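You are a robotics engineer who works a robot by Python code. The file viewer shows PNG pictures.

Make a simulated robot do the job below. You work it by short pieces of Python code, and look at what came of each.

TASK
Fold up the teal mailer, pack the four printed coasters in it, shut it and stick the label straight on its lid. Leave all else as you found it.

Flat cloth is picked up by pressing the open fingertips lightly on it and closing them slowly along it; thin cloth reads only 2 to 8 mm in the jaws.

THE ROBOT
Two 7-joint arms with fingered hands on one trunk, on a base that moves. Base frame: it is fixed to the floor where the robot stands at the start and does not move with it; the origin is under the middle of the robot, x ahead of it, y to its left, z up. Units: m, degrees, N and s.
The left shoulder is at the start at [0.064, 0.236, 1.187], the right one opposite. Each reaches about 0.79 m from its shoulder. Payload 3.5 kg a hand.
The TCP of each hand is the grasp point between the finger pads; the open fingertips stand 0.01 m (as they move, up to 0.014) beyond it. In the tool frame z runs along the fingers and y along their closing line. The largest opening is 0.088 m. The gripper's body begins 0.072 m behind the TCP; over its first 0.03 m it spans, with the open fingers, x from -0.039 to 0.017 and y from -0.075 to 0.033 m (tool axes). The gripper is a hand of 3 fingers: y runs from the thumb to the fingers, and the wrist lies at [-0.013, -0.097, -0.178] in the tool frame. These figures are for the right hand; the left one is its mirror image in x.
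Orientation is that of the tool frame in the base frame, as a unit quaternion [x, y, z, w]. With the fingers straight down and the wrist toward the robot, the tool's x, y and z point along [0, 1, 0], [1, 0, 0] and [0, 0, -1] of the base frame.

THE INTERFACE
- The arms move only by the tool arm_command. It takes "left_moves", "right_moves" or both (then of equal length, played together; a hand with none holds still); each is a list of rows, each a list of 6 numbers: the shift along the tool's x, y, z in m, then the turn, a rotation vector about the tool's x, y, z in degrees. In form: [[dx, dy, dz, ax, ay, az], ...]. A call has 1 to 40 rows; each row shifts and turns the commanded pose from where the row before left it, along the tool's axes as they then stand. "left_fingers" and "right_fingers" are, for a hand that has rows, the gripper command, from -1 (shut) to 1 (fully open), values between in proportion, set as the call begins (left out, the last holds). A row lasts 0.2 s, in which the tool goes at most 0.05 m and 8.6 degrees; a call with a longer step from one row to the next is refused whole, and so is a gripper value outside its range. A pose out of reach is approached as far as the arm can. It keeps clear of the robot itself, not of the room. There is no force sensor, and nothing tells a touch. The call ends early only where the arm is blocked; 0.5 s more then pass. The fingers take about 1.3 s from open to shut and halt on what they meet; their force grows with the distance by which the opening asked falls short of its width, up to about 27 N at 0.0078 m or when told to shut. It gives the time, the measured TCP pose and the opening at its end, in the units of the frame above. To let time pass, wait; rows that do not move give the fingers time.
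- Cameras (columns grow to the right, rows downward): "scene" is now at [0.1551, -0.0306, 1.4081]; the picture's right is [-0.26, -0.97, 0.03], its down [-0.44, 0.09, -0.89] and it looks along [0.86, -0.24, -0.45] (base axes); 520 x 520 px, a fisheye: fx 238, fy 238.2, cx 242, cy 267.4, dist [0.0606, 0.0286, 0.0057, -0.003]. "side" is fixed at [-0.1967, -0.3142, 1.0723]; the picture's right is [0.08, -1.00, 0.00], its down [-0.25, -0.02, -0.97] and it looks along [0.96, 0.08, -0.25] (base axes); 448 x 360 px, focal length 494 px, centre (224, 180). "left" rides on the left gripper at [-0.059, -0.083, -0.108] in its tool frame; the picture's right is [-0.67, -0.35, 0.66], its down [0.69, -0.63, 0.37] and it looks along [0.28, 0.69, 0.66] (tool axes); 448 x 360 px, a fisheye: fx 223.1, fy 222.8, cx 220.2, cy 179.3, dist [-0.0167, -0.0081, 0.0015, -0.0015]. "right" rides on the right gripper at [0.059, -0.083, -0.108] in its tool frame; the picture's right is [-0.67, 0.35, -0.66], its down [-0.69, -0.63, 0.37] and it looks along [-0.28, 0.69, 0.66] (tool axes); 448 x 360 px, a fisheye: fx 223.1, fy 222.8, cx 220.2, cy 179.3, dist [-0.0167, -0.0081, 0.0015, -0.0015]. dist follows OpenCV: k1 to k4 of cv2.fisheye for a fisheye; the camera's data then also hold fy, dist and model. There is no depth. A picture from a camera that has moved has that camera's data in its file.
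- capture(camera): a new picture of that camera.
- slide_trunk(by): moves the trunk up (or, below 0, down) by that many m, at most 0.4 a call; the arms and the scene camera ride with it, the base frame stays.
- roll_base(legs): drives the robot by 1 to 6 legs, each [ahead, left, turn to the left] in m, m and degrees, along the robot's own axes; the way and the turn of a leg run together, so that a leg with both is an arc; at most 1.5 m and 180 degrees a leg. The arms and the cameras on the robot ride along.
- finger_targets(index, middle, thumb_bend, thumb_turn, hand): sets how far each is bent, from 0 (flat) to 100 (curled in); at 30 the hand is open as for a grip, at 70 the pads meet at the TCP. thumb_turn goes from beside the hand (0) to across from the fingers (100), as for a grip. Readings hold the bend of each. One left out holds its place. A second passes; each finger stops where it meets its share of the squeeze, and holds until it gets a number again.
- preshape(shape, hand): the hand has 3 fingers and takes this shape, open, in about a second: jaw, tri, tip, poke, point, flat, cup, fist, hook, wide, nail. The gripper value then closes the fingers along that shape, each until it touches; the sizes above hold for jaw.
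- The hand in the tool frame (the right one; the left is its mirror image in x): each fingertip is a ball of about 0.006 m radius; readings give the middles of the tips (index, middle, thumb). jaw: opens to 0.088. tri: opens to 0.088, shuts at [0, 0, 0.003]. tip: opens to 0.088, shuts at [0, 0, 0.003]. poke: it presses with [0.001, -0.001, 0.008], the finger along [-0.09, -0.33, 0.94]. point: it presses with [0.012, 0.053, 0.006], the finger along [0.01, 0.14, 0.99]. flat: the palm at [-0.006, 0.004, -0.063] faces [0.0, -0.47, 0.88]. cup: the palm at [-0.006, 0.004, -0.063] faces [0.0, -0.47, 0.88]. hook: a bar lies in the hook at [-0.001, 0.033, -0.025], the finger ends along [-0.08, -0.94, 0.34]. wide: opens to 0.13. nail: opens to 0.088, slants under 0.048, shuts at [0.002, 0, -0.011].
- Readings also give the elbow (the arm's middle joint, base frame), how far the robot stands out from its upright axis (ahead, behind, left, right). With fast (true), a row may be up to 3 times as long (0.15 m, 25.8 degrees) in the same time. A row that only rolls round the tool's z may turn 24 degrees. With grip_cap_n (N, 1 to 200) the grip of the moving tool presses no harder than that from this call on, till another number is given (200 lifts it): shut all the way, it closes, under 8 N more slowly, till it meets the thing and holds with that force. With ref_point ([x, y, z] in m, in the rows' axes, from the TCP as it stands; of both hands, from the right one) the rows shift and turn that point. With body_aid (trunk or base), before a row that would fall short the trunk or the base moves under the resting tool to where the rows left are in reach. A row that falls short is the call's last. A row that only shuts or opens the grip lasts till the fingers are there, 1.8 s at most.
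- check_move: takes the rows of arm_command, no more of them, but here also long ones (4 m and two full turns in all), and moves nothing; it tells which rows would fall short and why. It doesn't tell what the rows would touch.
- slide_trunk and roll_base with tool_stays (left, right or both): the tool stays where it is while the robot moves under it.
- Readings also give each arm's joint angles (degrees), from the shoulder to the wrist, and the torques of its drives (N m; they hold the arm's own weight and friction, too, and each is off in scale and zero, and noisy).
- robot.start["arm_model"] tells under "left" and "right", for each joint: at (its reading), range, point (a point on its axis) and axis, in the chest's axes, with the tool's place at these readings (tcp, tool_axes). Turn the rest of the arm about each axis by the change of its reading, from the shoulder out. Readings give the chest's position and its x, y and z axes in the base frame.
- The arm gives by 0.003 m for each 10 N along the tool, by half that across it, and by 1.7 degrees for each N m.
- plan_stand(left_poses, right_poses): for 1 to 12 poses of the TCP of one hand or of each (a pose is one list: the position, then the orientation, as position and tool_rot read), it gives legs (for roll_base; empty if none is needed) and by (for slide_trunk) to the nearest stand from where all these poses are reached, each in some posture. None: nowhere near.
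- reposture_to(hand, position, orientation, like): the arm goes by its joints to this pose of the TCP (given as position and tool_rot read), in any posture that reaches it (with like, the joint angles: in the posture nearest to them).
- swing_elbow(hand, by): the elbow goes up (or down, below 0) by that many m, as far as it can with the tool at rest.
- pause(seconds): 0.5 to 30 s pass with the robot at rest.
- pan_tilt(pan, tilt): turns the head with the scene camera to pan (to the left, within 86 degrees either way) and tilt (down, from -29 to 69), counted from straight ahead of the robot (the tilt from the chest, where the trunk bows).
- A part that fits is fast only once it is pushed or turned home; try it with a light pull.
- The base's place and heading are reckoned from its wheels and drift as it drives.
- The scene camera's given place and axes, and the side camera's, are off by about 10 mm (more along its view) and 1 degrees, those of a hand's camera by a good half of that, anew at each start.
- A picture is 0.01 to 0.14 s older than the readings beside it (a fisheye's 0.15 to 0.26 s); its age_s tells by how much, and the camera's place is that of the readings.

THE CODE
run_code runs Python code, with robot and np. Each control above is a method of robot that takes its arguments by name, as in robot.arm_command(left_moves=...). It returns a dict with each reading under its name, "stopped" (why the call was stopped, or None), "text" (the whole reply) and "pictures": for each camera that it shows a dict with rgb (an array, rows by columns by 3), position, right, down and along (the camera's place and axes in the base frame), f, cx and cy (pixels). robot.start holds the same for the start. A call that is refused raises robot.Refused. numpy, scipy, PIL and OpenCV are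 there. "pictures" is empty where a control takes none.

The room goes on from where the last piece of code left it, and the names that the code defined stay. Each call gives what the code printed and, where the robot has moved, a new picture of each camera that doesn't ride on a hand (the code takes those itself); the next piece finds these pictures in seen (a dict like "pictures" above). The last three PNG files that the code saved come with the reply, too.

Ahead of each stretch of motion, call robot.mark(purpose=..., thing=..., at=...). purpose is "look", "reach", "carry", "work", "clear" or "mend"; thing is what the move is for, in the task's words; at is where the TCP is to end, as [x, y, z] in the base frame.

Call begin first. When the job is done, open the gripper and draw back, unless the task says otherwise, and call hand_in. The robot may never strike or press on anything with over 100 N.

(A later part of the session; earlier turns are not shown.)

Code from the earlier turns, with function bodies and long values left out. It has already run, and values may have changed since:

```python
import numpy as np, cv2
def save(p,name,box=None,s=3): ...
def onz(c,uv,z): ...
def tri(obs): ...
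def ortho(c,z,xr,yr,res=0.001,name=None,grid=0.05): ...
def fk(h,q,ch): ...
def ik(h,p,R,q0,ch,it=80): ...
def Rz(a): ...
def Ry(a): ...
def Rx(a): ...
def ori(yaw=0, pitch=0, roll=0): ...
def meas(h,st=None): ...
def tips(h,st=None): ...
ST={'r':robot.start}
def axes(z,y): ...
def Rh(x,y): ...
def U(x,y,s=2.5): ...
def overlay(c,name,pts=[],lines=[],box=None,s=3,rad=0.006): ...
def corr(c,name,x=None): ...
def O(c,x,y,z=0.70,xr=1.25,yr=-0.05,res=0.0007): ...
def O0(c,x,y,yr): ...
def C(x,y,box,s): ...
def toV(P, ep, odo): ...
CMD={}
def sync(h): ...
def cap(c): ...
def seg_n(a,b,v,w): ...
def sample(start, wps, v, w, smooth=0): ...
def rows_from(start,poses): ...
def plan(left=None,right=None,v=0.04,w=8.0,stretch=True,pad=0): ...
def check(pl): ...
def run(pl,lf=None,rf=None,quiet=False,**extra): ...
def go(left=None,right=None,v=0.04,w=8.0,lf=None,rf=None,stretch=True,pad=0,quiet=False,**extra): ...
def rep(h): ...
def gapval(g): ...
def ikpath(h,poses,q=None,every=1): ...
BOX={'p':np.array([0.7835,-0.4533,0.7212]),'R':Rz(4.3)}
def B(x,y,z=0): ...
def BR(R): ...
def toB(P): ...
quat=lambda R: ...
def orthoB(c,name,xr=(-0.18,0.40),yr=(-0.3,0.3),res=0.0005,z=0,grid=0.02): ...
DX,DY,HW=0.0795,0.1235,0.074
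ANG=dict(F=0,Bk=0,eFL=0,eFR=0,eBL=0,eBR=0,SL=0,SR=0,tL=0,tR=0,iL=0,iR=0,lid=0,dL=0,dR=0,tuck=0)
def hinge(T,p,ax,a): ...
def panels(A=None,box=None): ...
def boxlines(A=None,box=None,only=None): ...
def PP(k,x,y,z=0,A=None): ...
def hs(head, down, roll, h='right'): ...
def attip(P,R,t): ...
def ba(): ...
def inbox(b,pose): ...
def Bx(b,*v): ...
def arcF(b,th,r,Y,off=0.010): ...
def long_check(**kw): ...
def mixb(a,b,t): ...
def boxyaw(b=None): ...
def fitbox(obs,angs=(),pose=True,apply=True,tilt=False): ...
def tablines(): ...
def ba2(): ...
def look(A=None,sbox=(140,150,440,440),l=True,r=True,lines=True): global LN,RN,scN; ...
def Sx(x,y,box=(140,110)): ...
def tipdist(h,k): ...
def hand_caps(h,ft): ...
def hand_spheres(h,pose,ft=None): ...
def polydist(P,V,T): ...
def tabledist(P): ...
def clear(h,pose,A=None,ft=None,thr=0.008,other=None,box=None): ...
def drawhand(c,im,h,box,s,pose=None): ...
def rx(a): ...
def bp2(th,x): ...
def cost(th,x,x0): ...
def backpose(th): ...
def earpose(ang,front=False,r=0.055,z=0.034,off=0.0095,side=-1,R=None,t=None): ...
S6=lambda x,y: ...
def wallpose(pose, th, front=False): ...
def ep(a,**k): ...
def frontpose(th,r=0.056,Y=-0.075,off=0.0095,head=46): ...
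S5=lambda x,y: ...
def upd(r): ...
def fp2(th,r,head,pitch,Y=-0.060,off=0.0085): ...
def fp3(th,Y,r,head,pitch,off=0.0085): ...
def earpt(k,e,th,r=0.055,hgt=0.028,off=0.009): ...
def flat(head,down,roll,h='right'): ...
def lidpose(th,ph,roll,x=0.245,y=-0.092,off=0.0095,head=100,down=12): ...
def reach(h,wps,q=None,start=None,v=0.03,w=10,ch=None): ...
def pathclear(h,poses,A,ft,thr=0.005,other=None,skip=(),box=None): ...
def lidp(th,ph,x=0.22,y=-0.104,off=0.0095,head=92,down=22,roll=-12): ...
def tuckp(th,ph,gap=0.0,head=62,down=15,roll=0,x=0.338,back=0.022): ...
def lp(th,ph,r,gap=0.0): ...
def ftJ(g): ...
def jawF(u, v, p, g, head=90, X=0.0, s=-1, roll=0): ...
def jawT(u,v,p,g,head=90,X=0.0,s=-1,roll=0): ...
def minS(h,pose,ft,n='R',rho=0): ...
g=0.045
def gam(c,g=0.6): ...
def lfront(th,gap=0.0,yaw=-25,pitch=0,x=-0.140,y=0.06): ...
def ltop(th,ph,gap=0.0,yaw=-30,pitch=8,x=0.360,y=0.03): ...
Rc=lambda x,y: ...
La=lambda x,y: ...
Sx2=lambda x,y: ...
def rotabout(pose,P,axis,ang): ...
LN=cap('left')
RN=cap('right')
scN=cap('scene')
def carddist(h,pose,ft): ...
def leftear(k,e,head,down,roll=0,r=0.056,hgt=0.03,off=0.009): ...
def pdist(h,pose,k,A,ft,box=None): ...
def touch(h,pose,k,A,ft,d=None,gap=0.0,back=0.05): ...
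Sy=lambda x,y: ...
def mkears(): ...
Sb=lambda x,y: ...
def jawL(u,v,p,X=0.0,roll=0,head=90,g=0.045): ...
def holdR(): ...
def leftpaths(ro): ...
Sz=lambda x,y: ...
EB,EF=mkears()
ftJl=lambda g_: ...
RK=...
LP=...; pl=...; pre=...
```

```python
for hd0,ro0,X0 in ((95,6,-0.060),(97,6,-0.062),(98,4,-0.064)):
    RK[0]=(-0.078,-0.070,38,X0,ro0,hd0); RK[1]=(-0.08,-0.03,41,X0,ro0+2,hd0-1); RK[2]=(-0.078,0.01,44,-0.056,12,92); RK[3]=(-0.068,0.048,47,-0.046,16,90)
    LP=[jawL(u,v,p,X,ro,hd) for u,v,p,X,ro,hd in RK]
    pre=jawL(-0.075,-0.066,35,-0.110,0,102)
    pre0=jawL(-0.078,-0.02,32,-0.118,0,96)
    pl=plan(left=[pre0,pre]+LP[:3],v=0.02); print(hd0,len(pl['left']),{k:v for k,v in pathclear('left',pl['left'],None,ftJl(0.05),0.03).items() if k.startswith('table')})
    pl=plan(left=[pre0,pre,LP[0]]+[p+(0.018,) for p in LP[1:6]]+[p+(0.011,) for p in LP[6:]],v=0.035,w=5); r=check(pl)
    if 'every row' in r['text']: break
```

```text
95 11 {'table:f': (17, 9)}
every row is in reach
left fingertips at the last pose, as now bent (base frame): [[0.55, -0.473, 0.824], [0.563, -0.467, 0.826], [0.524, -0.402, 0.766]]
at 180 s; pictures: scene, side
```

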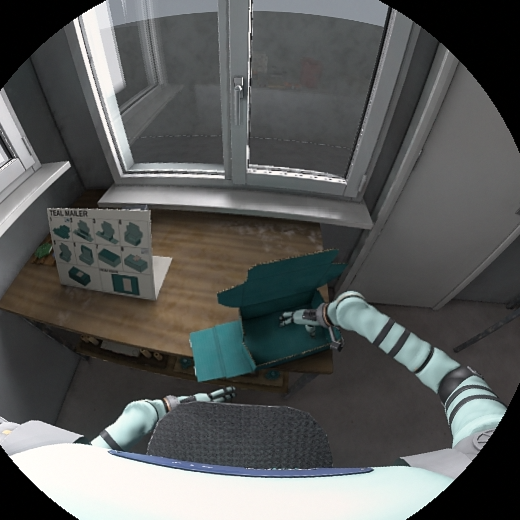

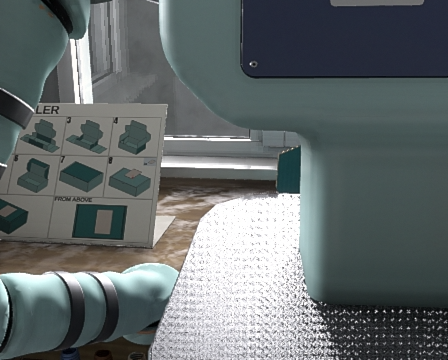

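```python
robot.mark(purpose='work',thing='left side wall of the teal mailer',at=[float(x) for x in LP[7][0]])
go(left=[pre0,pre,LP[0]]+[p+(0.018,) for p in LP[1:6]]+[p+(0.011,) for p in LP[6:8]],v=0.035,w=5,lf=gapval(g))
ANG.update(SL=90,tL=25,iL=25,eFL=90,eBL=90)
look(sbox=(150,190,440,420))
```

```text
left t=184.6 p [ 0.5338 -0.4183  0.8041] err mm [-0.3  1.6  2.7] rot [-0.3 -0.  -0.1] gap 0.0455 bend [48.0, 49.0, 50.0, 100.0] q [-8, 12, -26, 103, 118, -36, -106]
at 185 s; pictures: scene, side, a.png, b.png, c.png
```

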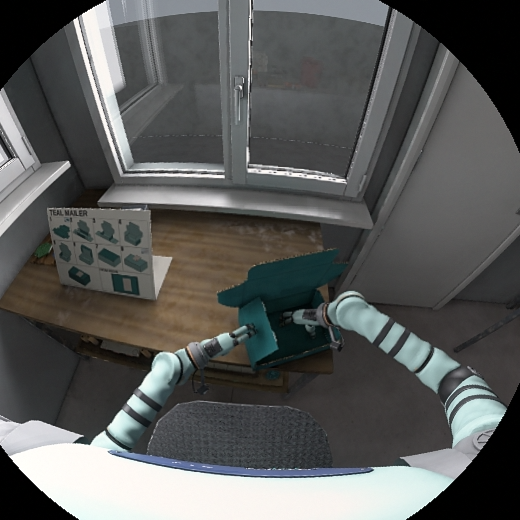

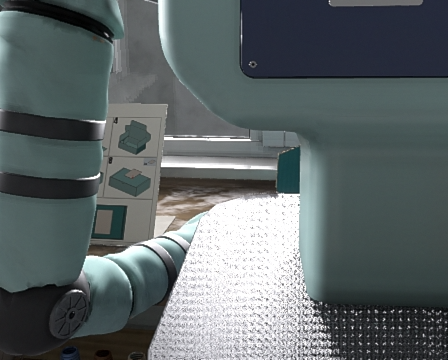

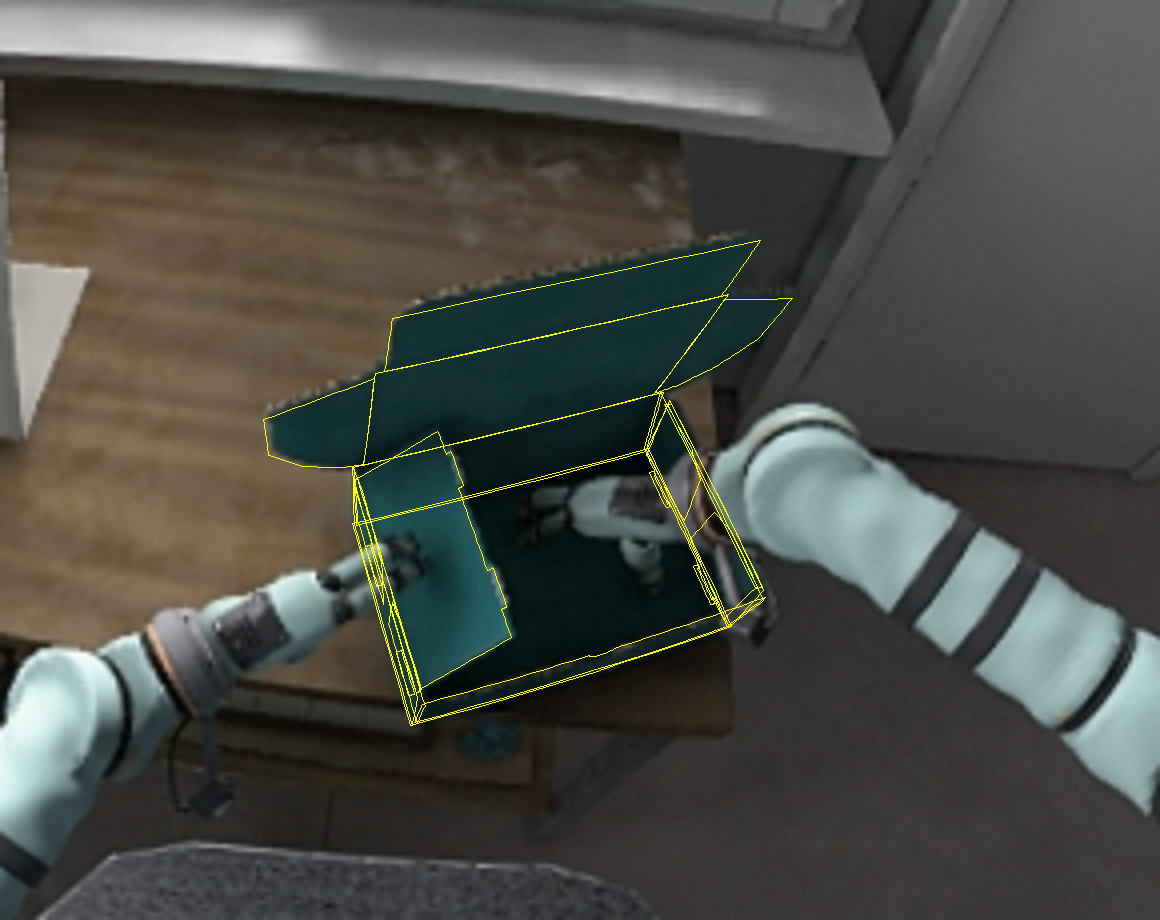

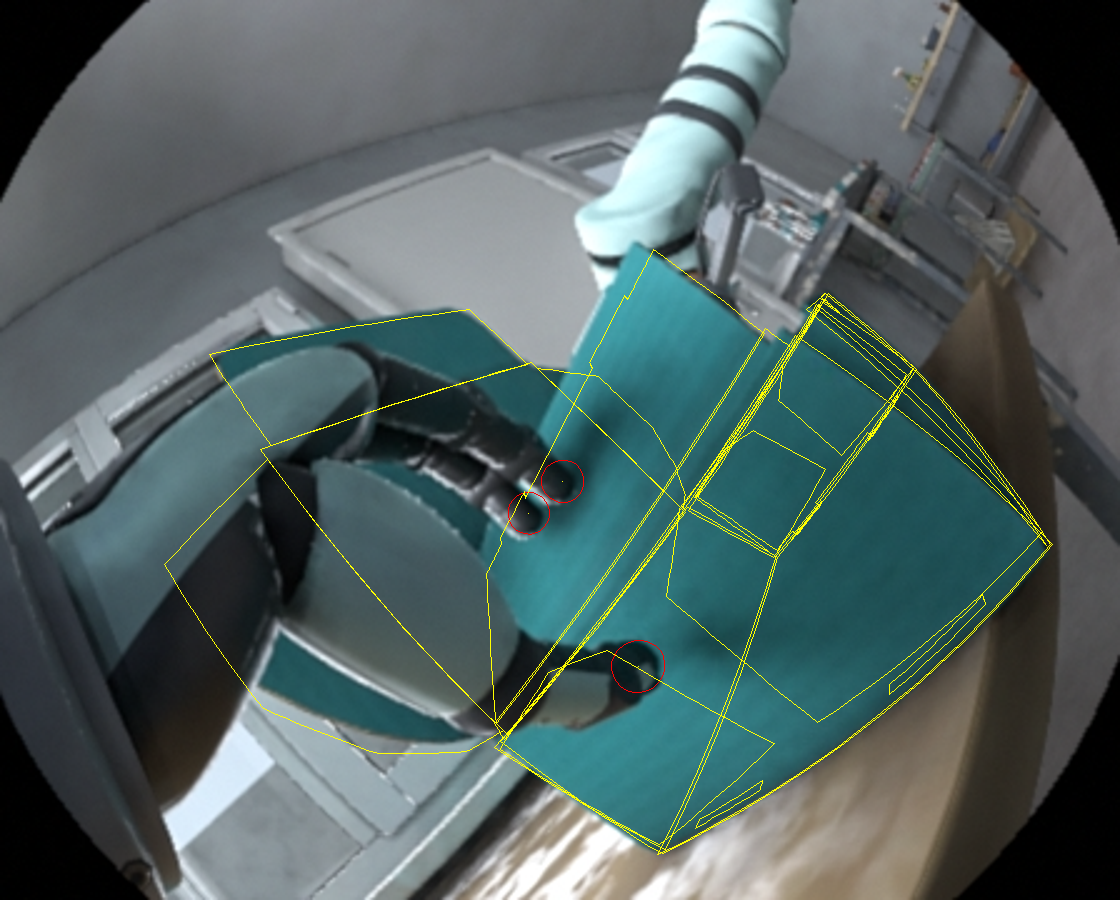

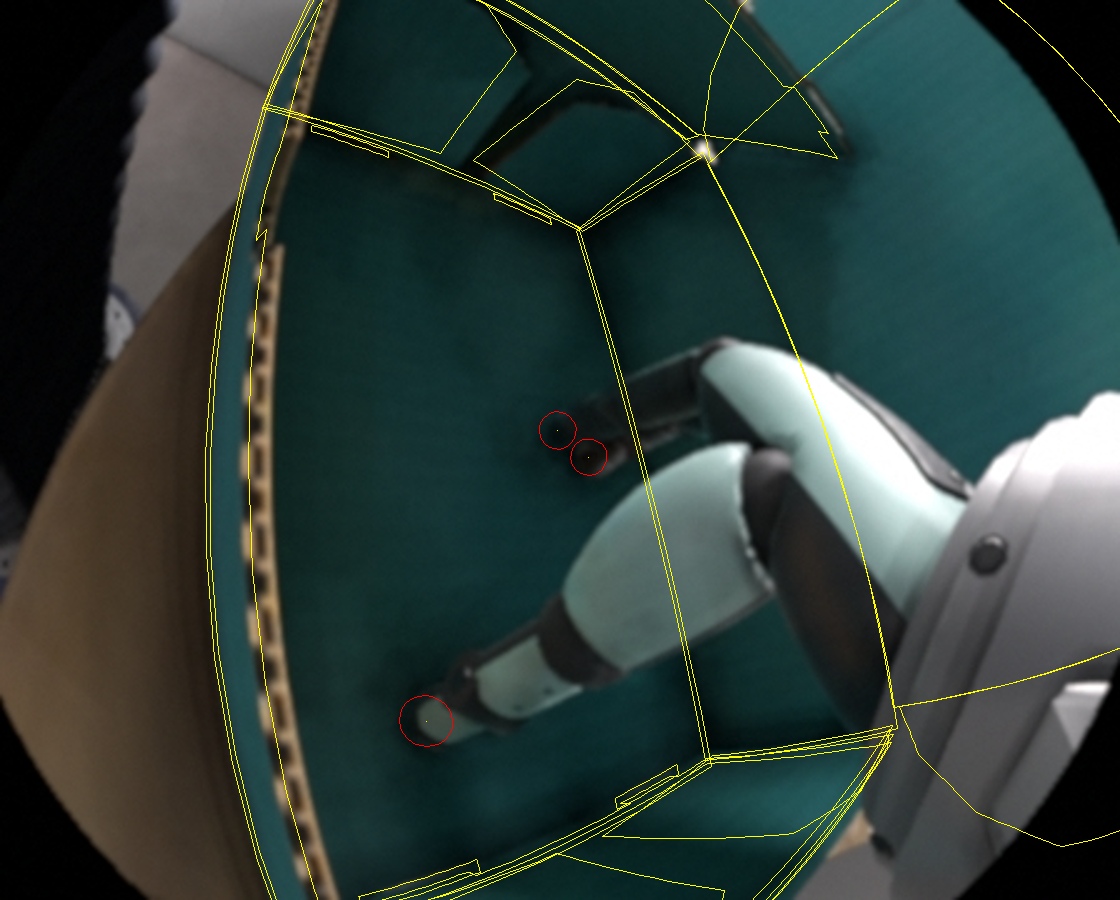

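```python
fitbox([(RN,'eLfb',U(482,177)),(RN,'eLnb',U(458,168)),(LN,('SL',-DX,0.196),U(785,335)),(scN,'iLn',Sz(510,637))],angs=('eFL','eBL','SL','iL'),pose=False)
RK2=[(0.031,0.095,45,19),(0.038,0.083,34,17),(0.0425,0.068,22,15)]
LP2=[jawL(u,v-0.002,p,0,ro) for u,v,p,ro in RK2]
robot.mark(purpose='work',thing='left inner wall of the teal mailer',at=[float(x) for x in LP2[-1][0]])
go(left=LP2,v=0.010,w=4.5)
ANG.update(tL=55,iL=55)
RN=cap('right'); save(gam(RN,0.5),'c.png',(95,0,345,130),4.8)
scN=cap('scene'); save(gam(scN),'a.png',(205,275,355,385),7); print(toB(tips('left')))
```

```text
pose [ 0.5792 -0.5323 19.0724] {'eFL': np.float64(97.5), 'eBL': np.float64(98.1), 'SL': np.float64(88.7), 'iL': np.float64(27.7)} res [-1.7  0.3 -7.2 -0.1  3.8  0.3 -0.1  0.4]
left t=186.7 p [ 0.5394 -0.4306  0.7836] err mm [-1.9  0.2  3.9] rot [-0.4 -0.2  0.1] gap 0.0442 bend [50.0, 49.0, 50.0, 100.0] q [3, 13, -32, 112, 49, -54, -31]
[[-0.0081  0.082   0.0678]
 [ 0.0047  0.0819  0.0723]
 [-0.0036  0.1346  0.0484]]
at 187 s; pictures: scene, side, c.png, a.png
```

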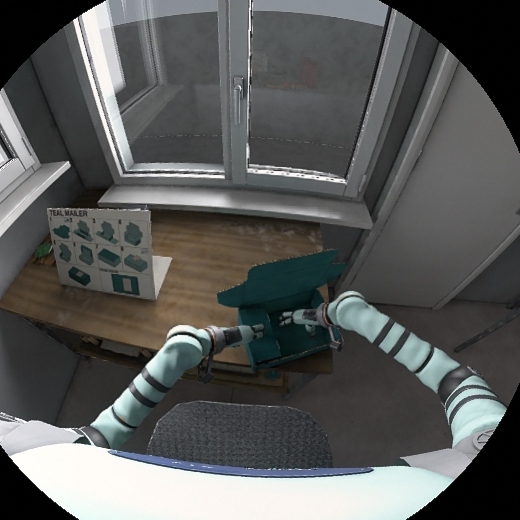

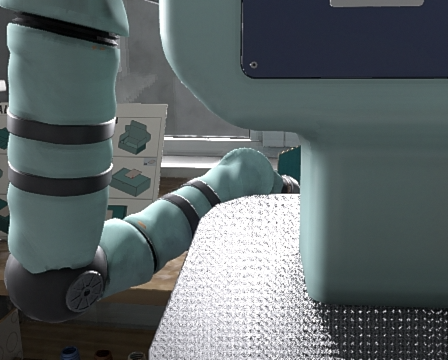

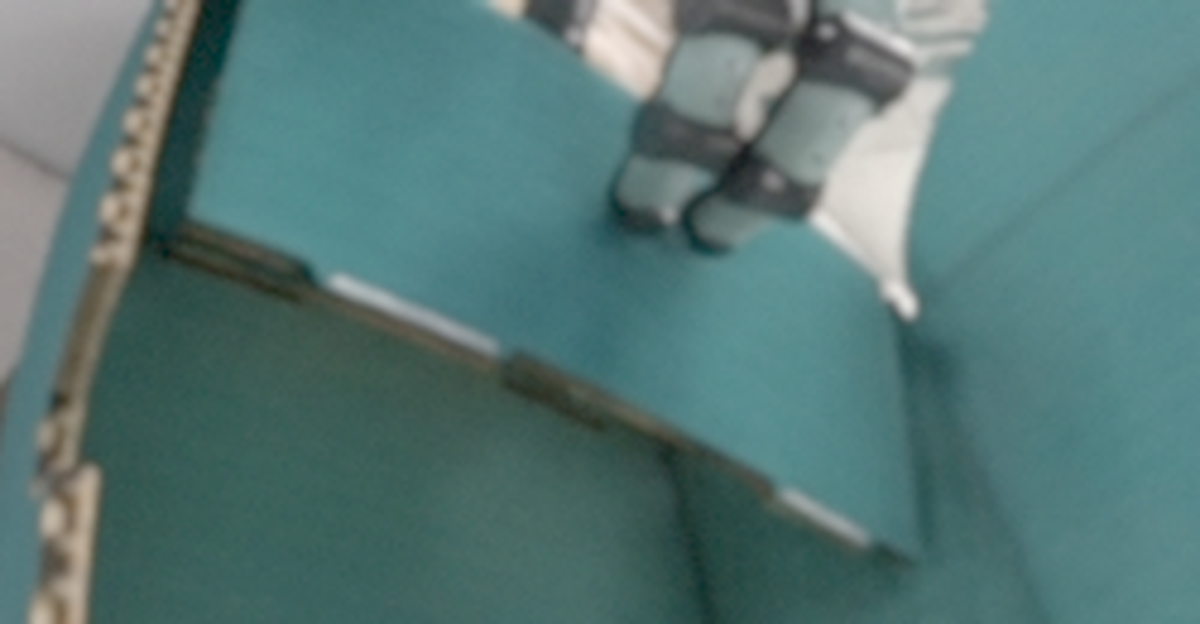

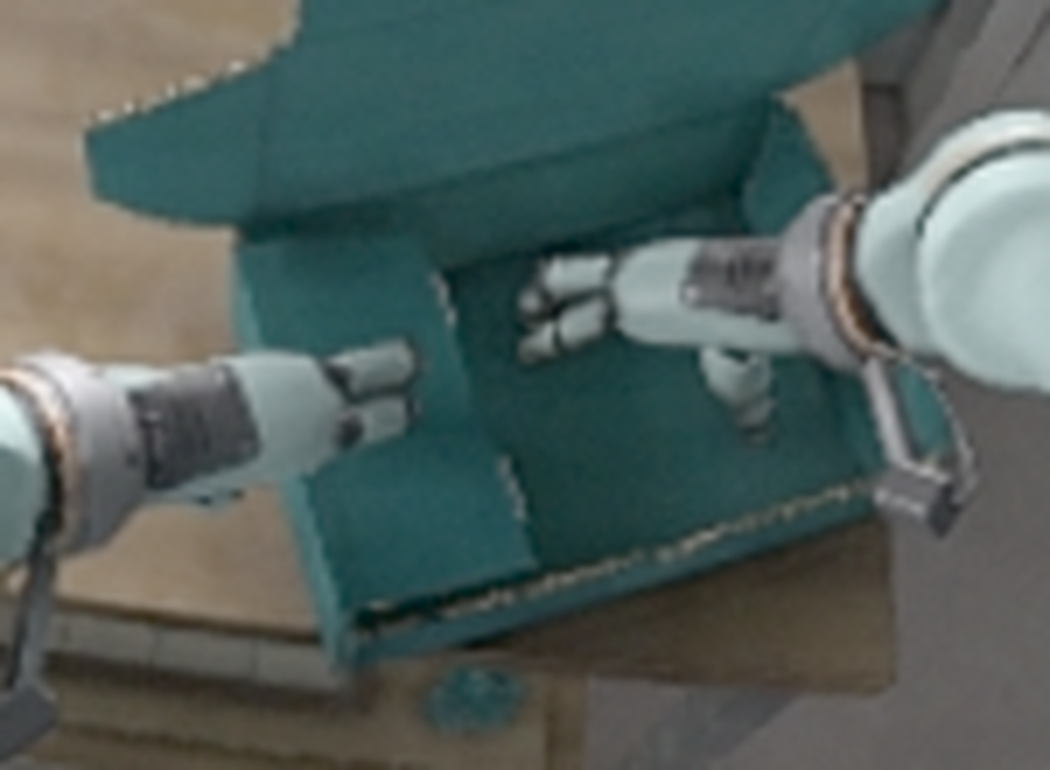

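```python
LP3=[jawL(u,v-0.004,p,0,ro) for u,v,p,ro in [(0.0462,0.048,11,11),(0.0472,0.036,5,8)]]
go(left=LP3,v=0.011,w=4.5)
pinL=(B(0.0,DY-0.0045,0.026),BR(ori(-90,-1,4)))
p1=rotabout(pinL,B(0,DY+0.006,0.026),BOX['R'][:,0],-9); print((BOX['R'].T@p1[1]@[0,1,0]).round(2))
a=plan(left=[pinL],v=0.003,w=4)['left']; f,T=sample(pinL,[p1],0.01,3); b=[f(T*(i+1)/3) for i in range(3)]
robot.mark(purpose='work',thing='tabs of the left inner wall',at=[float(x) for x in p1[0]])
run({'left':a+[pinL]*3+b+[p1]*2},lf=-1)
ANG.update(tL=75,iL=105)
RN=cap('right'); save(gam(RN,0.5),'c.png',(95,0,345,130),4.8)
LN=cap('left'); save(gam(LN,0.5),'b.png',(130,20,430,330),3.3)
print(toB(tips('left')),ST['r']['left_fingertips'])
```

```text
left t=188.2 p [ 0.5423 -0.4334  0.7571] err mm [-0.4  0.5  2.7] rot [-0.  -0.2 -0. ] gap 0.0447 bend [49.0, 49.0, 50.0, 100.0] q [15, 13, -38, 106, 49, -74, -8]
[ 0.   -0.99  0.14]
left t=191.4 p [ 0.5387 -0.4164  0.7488] err mm [-1.6  3.3 -1. ] rot [-0.1  0.1  0. ] gap 0.0225 bend [58.0, 57.0, 65.0, 100.0] q [14, 17, -36, 106, 57, -70, -13]
[[-0.0038  0.1032  0.0273]
 [ 0.0081  0.1013  0.0284]
 [-0.0012  0.1282  0.0252]] [[-0.0035, 0.0195, 0.0018], [0.0084, 0.0215, 0.0018], [-0.0008, -0.0056, 0.0006]]
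at 192 s; pictures: scene, side, c.png, b.png
```

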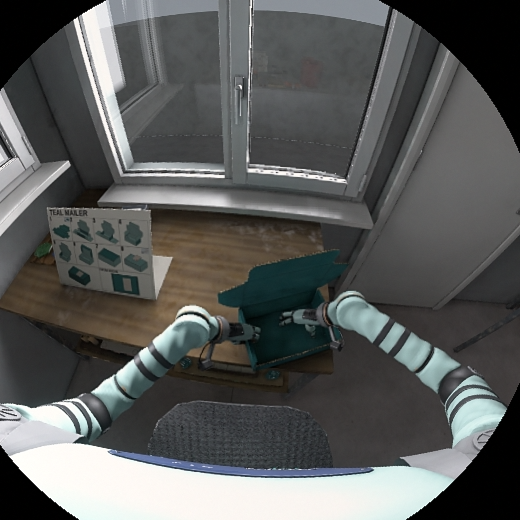

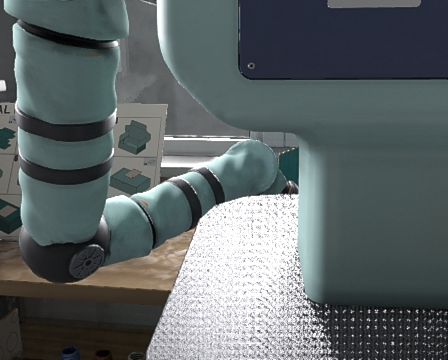

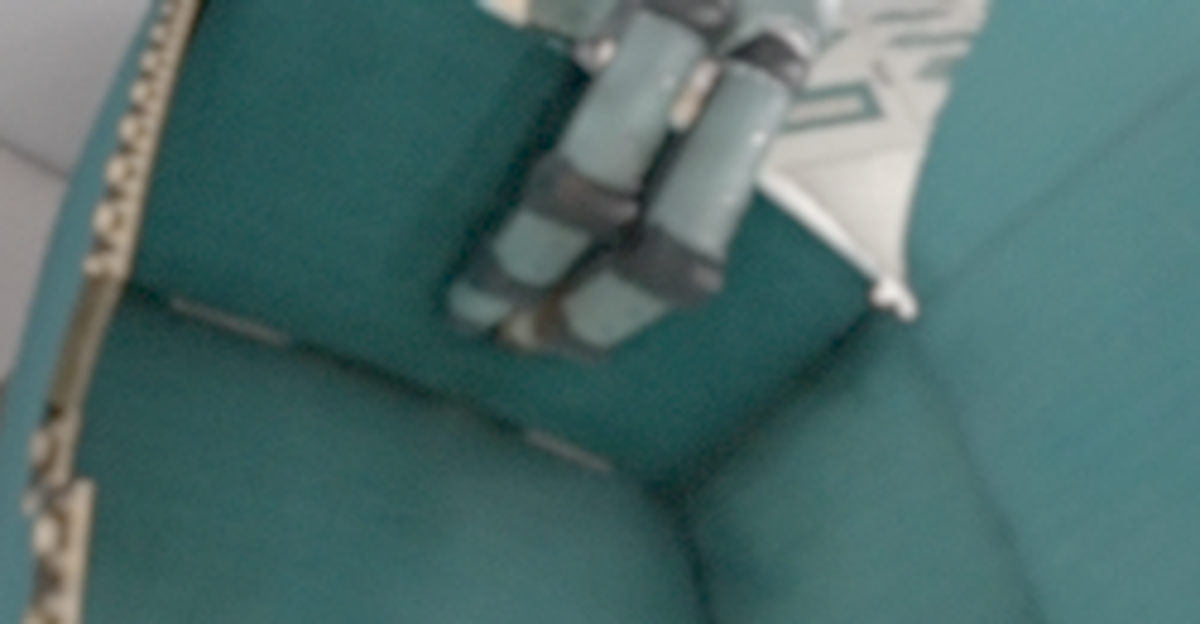

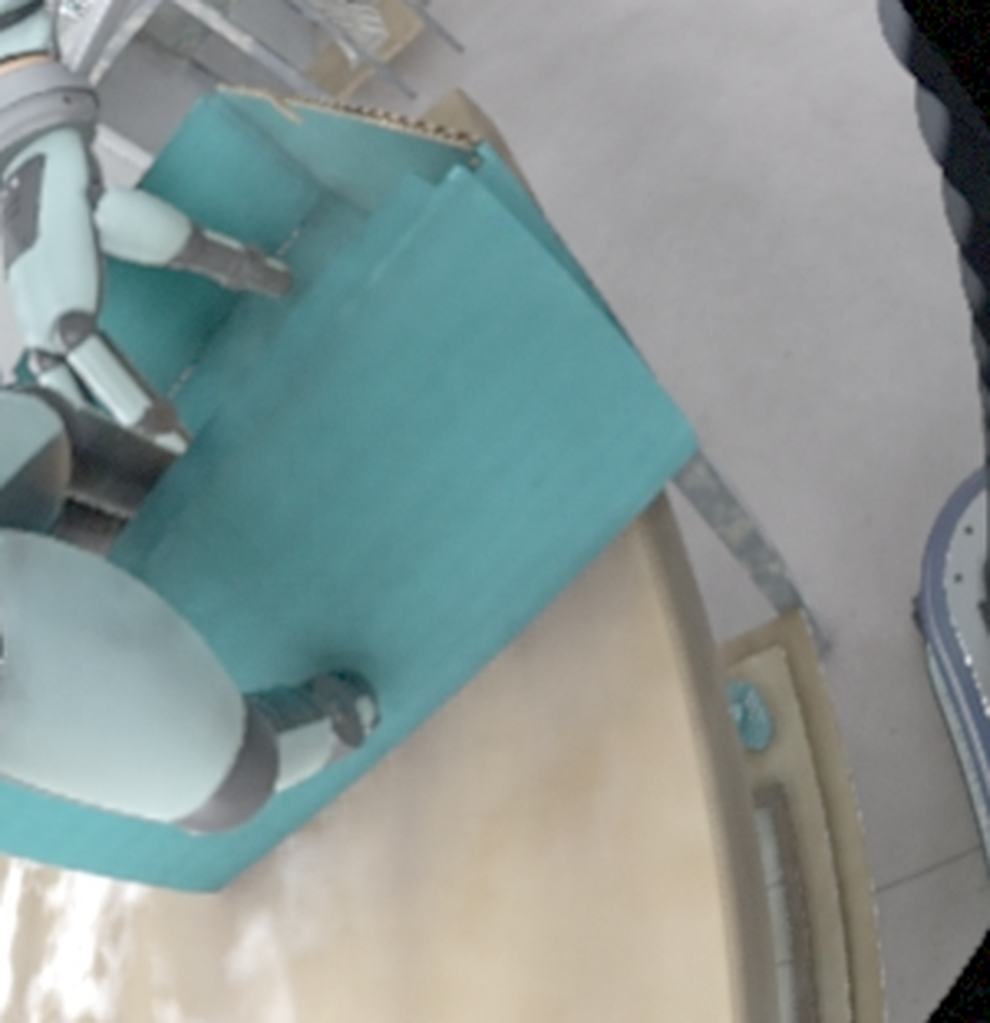

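```python
c0=CMD['left']; p2=rotabout((c0[0]+BOX['R'][:,1]*0.003,c0[1]),B(0,DY+0.006,0.026),BOX['R'][:,0],-6)
go(left=[p2],w=2.5,pad=3)
RN=cap('right'); save(gam(RN,0.5),'c.png',(95,0,345,130),4.8)
print(toB(tips('left')),ST['r']['left_fingertips'])
```

```text
left t=193.4 p [ 0.5394 -0.4143  0.7486] err mm [ 0.1  2.3 -2. ] rot [ 0.5 -0.1  0.3] gap 0.0133 bend [63.0, 62.0, 73.0, 100.0] q [11, 18, -35, 106, 59, -62, -21]
[[-0.0036  0.1088  0.0279]
 [ 0.0099  0.1097  0.0291]
 [ 0.0013  0.1258  0.0248]] [[-0.0047, 0.0156, 0.0019], [0.0089, 0.0151, 0.0015], [0.0003, -0.0016, 0.0013]]
at 193 s; pictures: scene, side, c.png
```

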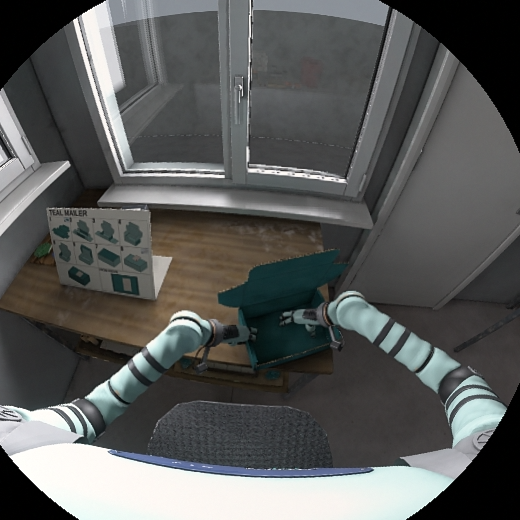

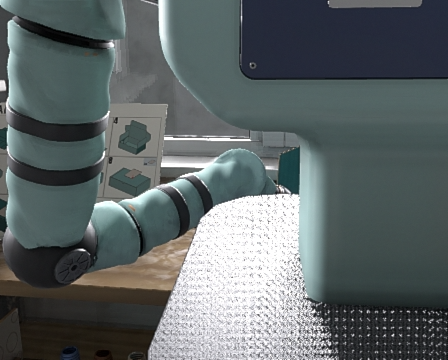

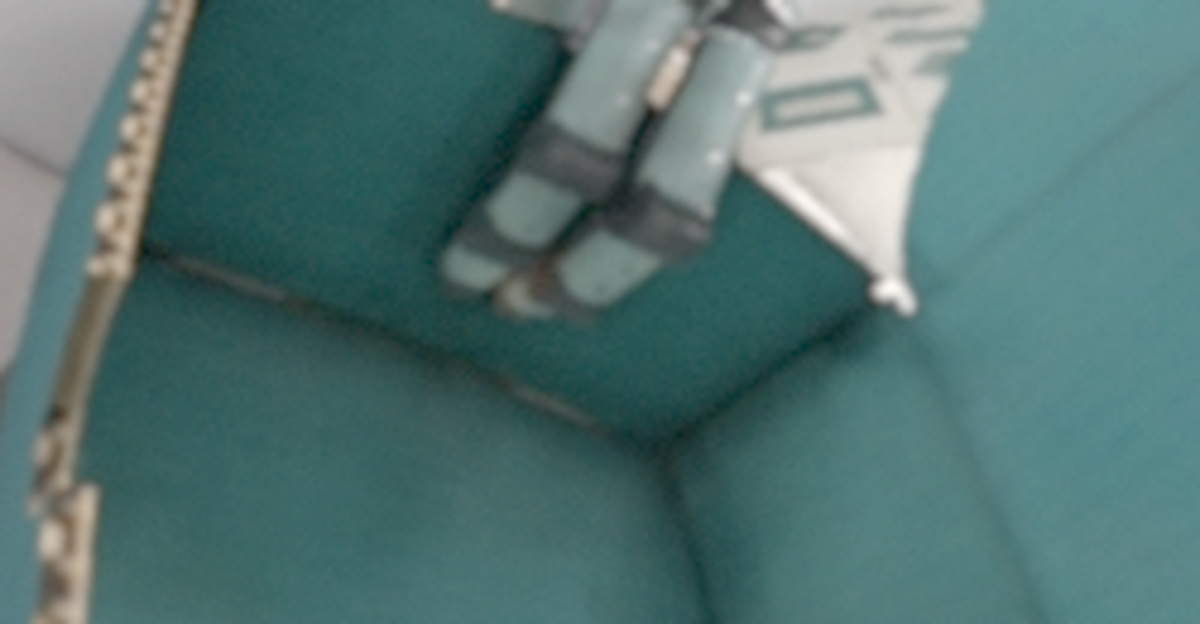

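```python
c0=CMD['left']; p3=rotabout((c0[0]+BOX['R'][:,1]*0.001+[0,0,-0.001],c0[1]),B(0,0.1175,0.027),BOX['R'][:,0],19); p3=(p3[0]+[0,0,-0.006],p3[1])
print((BOX['R'].T@p3[1]@[0,1,0]).round(2),clear('left',p3,None,None,0.004))
go(left=[p3],w=4.5,v=0.003,pad=1)
RN=cap('right'); save(gam(RN,0.45),'c.png',(95,0,345,130),4.8)
LN=cap('left'); save(gam(LN,0.5),'b.png',(130,20,430,330),3.3)
print(toB(tips('left')),ST['r']['left_fingertips'])
```

```text
[ 0.   -1.   -0.09] {'eFL:f': -2, 'eBL:f': -5, 'SL:th': -7, 'tL:palm': 1, 'iL:f': 2, 'iL:th': 0, 'iL:palm': 1}
left t=195.0 p [ 0.5365 -0.4141  0.7487] err mm [-2.6  2.   3.2] rot [-0.5 -0.3  0.2] gap 0.0133 bend [63.0, 63.0, 72.0, 100.0] q [19, 13, -38, 104, 54, -88, 0]
[[-0.0063  0.1102  0.0231]
 [ 0.0069  0.11    0.025 ]
 [-0.0014  0.1273  0.0254]] [[-0.0047, 0.0156, 0.0019], [0.0086, 0.0157, 0.0009], [0.0003, -0.0016, 0.0013]]
at 195 s; pictures: scene, side, c.png, b.png
```

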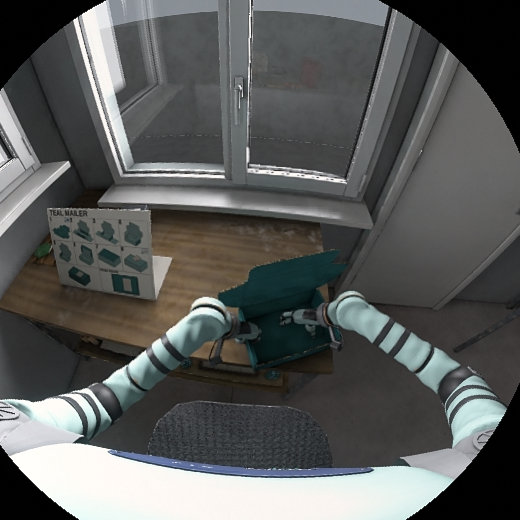

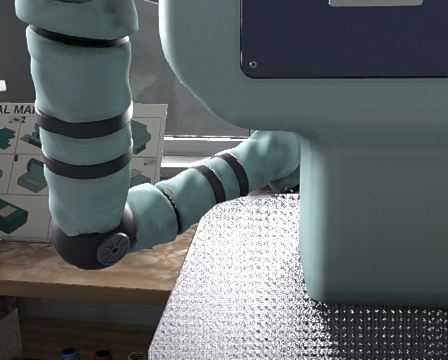

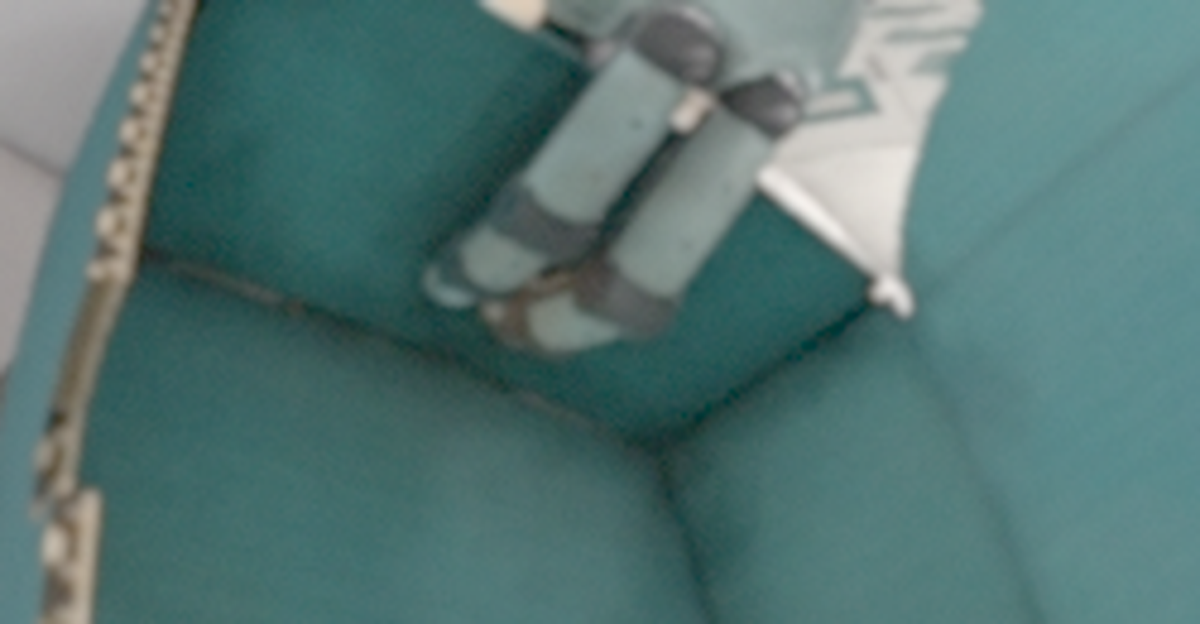

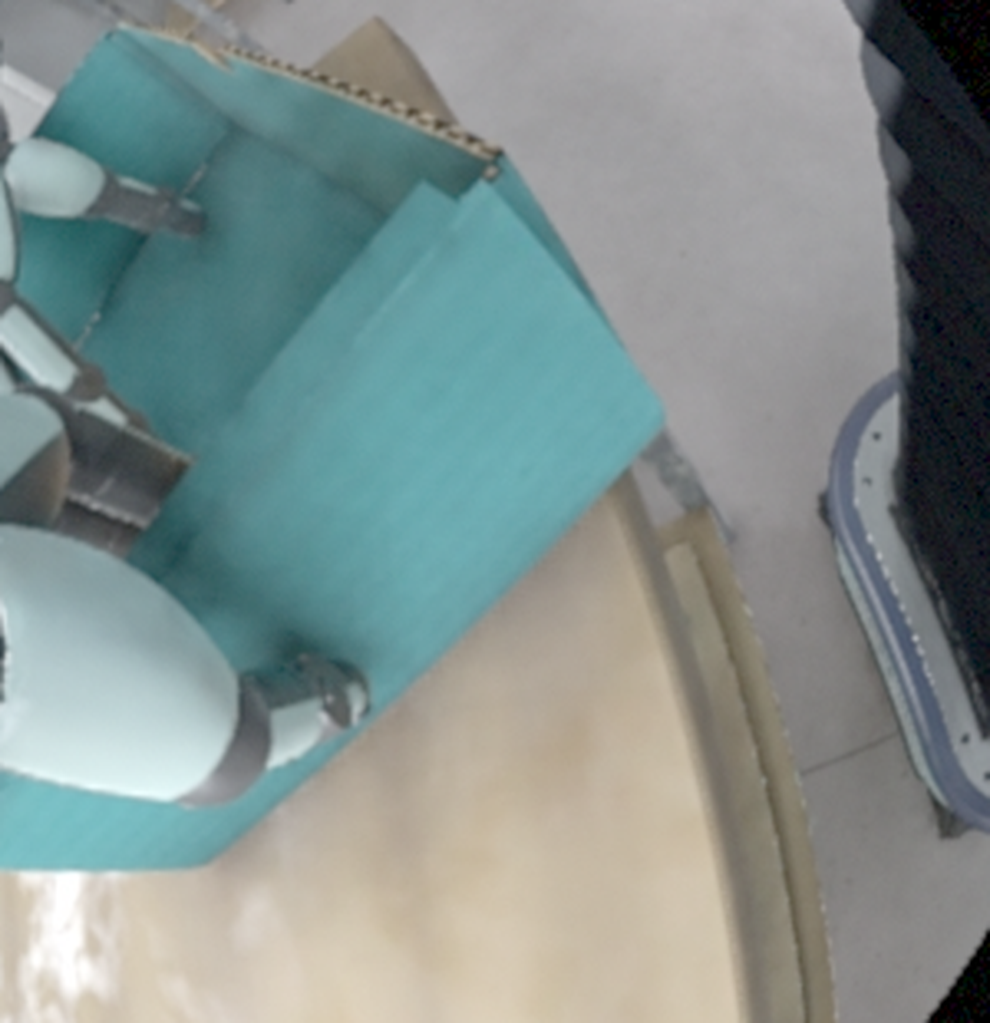

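```python
S0=corr(robot.start['pictures']['scene'],'scene')
save(S0,'a.png',None,2.2)
save(S0,'b.png',(0,150,200,330),6)
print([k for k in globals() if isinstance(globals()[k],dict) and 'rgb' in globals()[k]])
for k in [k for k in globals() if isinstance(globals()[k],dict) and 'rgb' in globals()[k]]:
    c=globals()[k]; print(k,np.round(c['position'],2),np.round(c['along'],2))
```

```text
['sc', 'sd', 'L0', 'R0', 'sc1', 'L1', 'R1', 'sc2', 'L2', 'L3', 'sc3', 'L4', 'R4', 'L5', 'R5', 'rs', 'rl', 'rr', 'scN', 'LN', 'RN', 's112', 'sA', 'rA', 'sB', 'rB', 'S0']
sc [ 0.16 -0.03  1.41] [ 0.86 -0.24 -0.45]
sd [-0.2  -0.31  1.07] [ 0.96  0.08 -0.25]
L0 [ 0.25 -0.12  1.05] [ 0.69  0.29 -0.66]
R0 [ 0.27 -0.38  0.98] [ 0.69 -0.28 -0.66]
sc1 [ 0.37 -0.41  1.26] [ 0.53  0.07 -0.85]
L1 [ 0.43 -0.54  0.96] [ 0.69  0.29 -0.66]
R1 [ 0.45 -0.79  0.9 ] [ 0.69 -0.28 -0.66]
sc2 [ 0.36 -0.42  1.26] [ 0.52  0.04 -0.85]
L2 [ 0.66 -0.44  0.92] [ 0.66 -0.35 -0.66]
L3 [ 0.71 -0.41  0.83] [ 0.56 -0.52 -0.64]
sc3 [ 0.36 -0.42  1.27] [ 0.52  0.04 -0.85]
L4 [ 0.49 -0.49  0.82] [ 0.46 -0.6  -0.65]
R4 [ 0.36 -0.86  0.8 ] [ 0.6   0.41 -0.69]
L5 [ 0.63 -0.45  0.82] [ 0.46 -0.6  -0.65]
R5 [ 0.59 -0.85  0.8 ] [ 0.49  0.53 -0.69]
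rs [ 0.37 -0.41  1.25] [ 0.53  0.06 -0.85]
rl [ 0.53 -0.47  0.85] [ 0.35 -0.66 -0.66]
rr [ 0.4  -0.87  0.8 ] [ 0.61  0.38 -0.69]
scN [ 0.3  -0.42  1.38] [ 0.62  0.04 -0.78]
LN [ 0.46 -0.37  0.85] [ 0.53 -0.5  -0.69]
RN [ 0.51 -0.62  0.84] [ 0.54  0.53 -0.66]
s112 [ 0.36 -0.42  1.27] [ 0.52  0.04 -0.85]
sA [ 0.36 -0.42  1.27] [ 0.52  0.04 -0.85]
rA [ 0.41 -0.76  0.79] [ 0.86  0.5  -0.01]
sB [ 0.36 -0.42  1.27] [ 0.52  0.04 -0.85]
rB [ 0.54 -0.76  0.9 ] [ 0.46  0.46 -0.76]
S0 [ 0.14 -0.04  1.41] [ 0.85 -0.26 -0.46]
at 195 s; pictures: a.png, b.png
```

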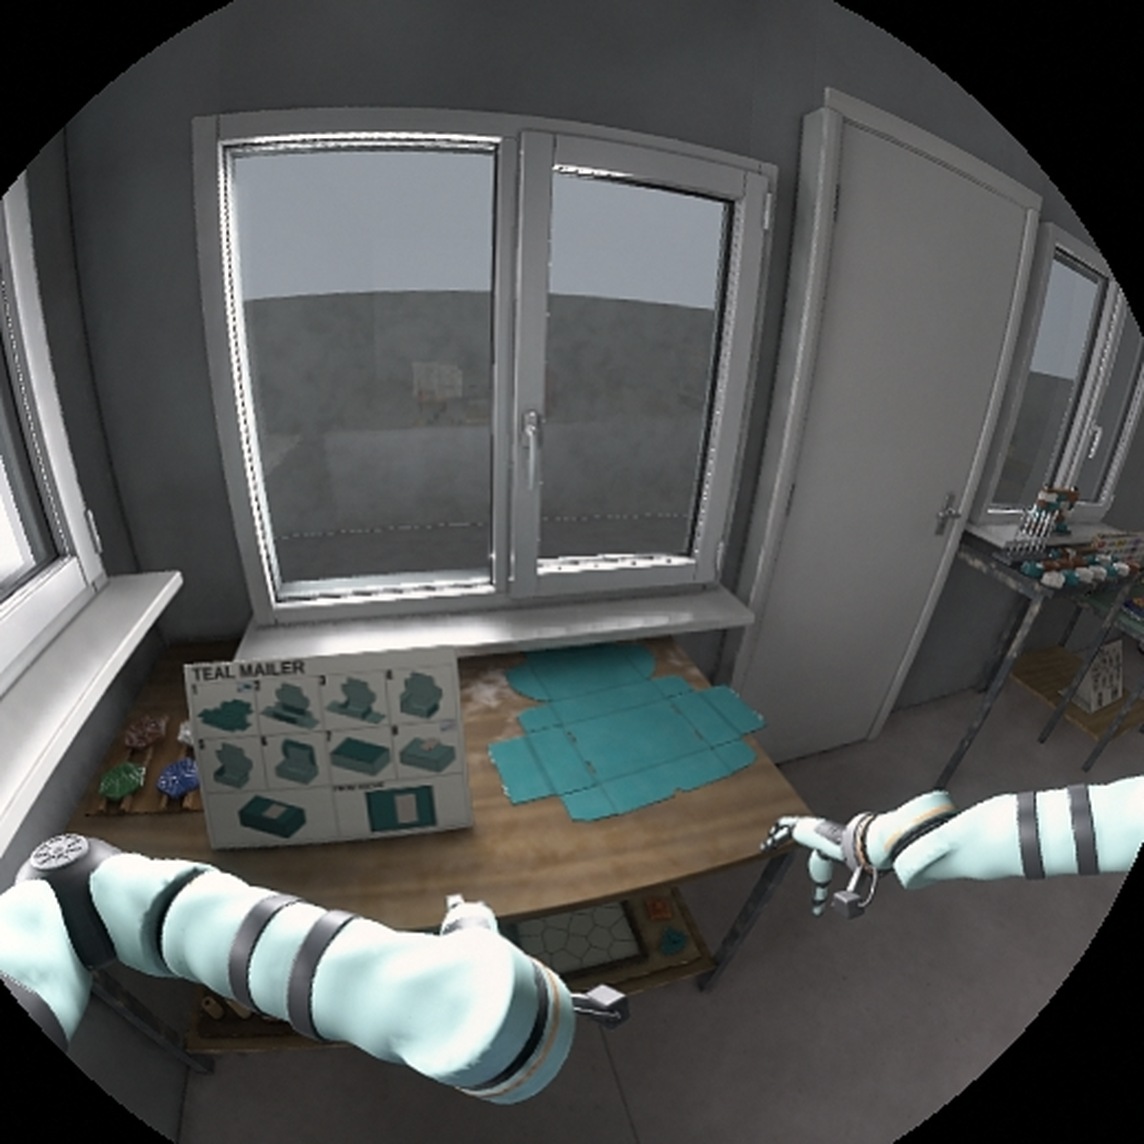

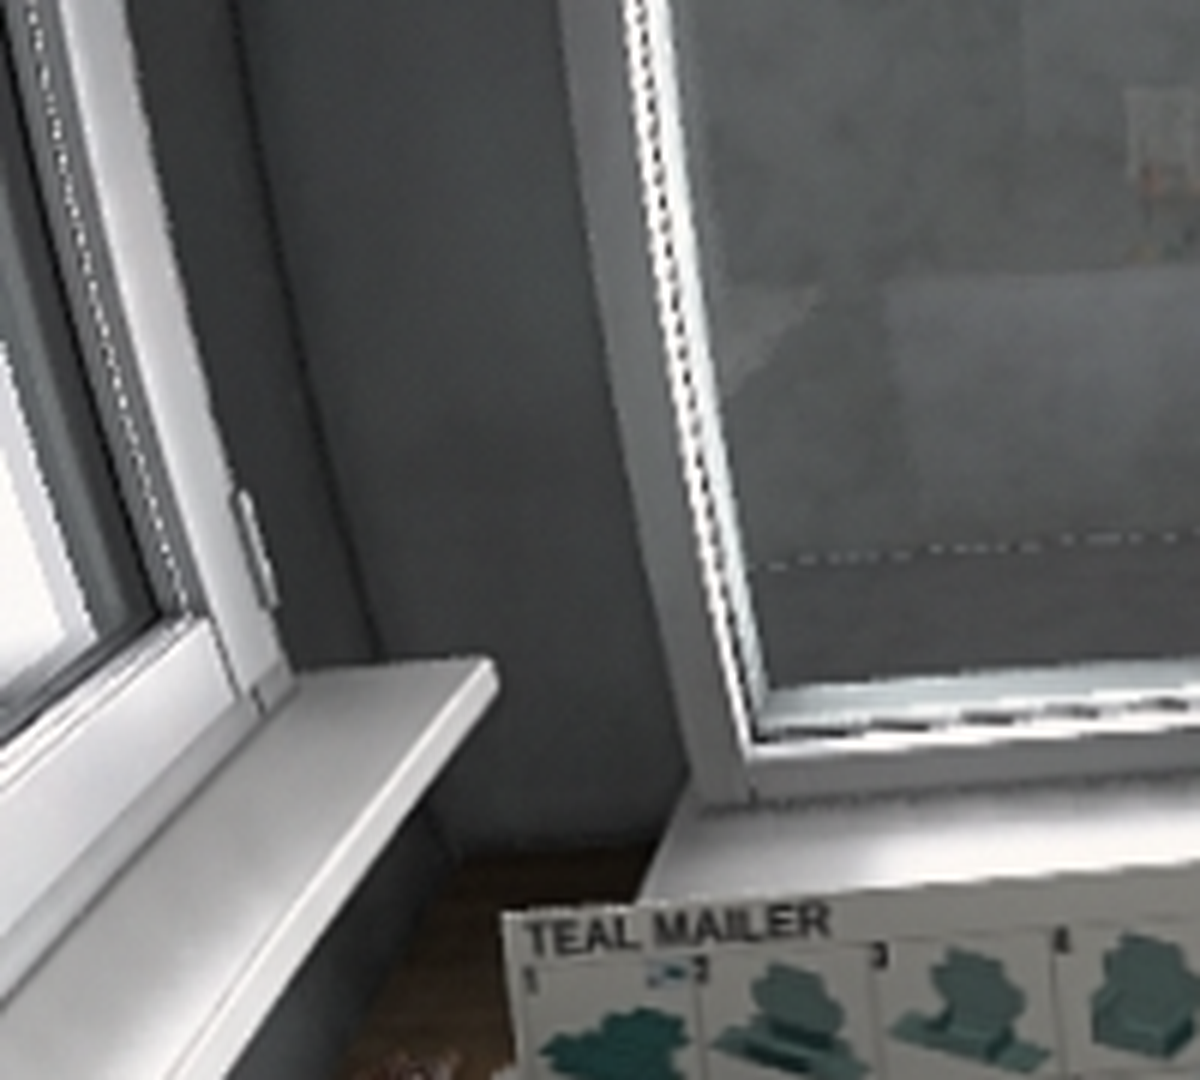

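```python
save(gam(S0),'a.png',(20,280,130,400),9)
scN=cap('scene'); save(gam(scN),'b.png',(0,140,190,330),5.5)
for nm,uv in dict(green=(122,779),blue=(180,778),red=(146,732),white=(190,733)).items(): print(nm,onz(S0,(uv[0]/2.2,uv[1]/2.2),0.745).round(3))
P,e=tri([(S0,(180/2.2,573/2.2)),(scN,(68.5,163))]); print('sill corner',P.round(3),e)
ortho(gam(S0),0.735,(0.55,1.15),(0.15,0.75),res=0.0006,name='c.png');
```

```text
green [0.83  0.499 0.745]
blue [0.821 0.383 0.745]
red [0.956 0.491 0.745]
white [0.94  0.393 0.745]
sill corner [1.118 0.386 1.   ] [0.0013477015788839917, 0.0013477015788841066]
at 195 s; pictures: a.png, b.png, c.png
```

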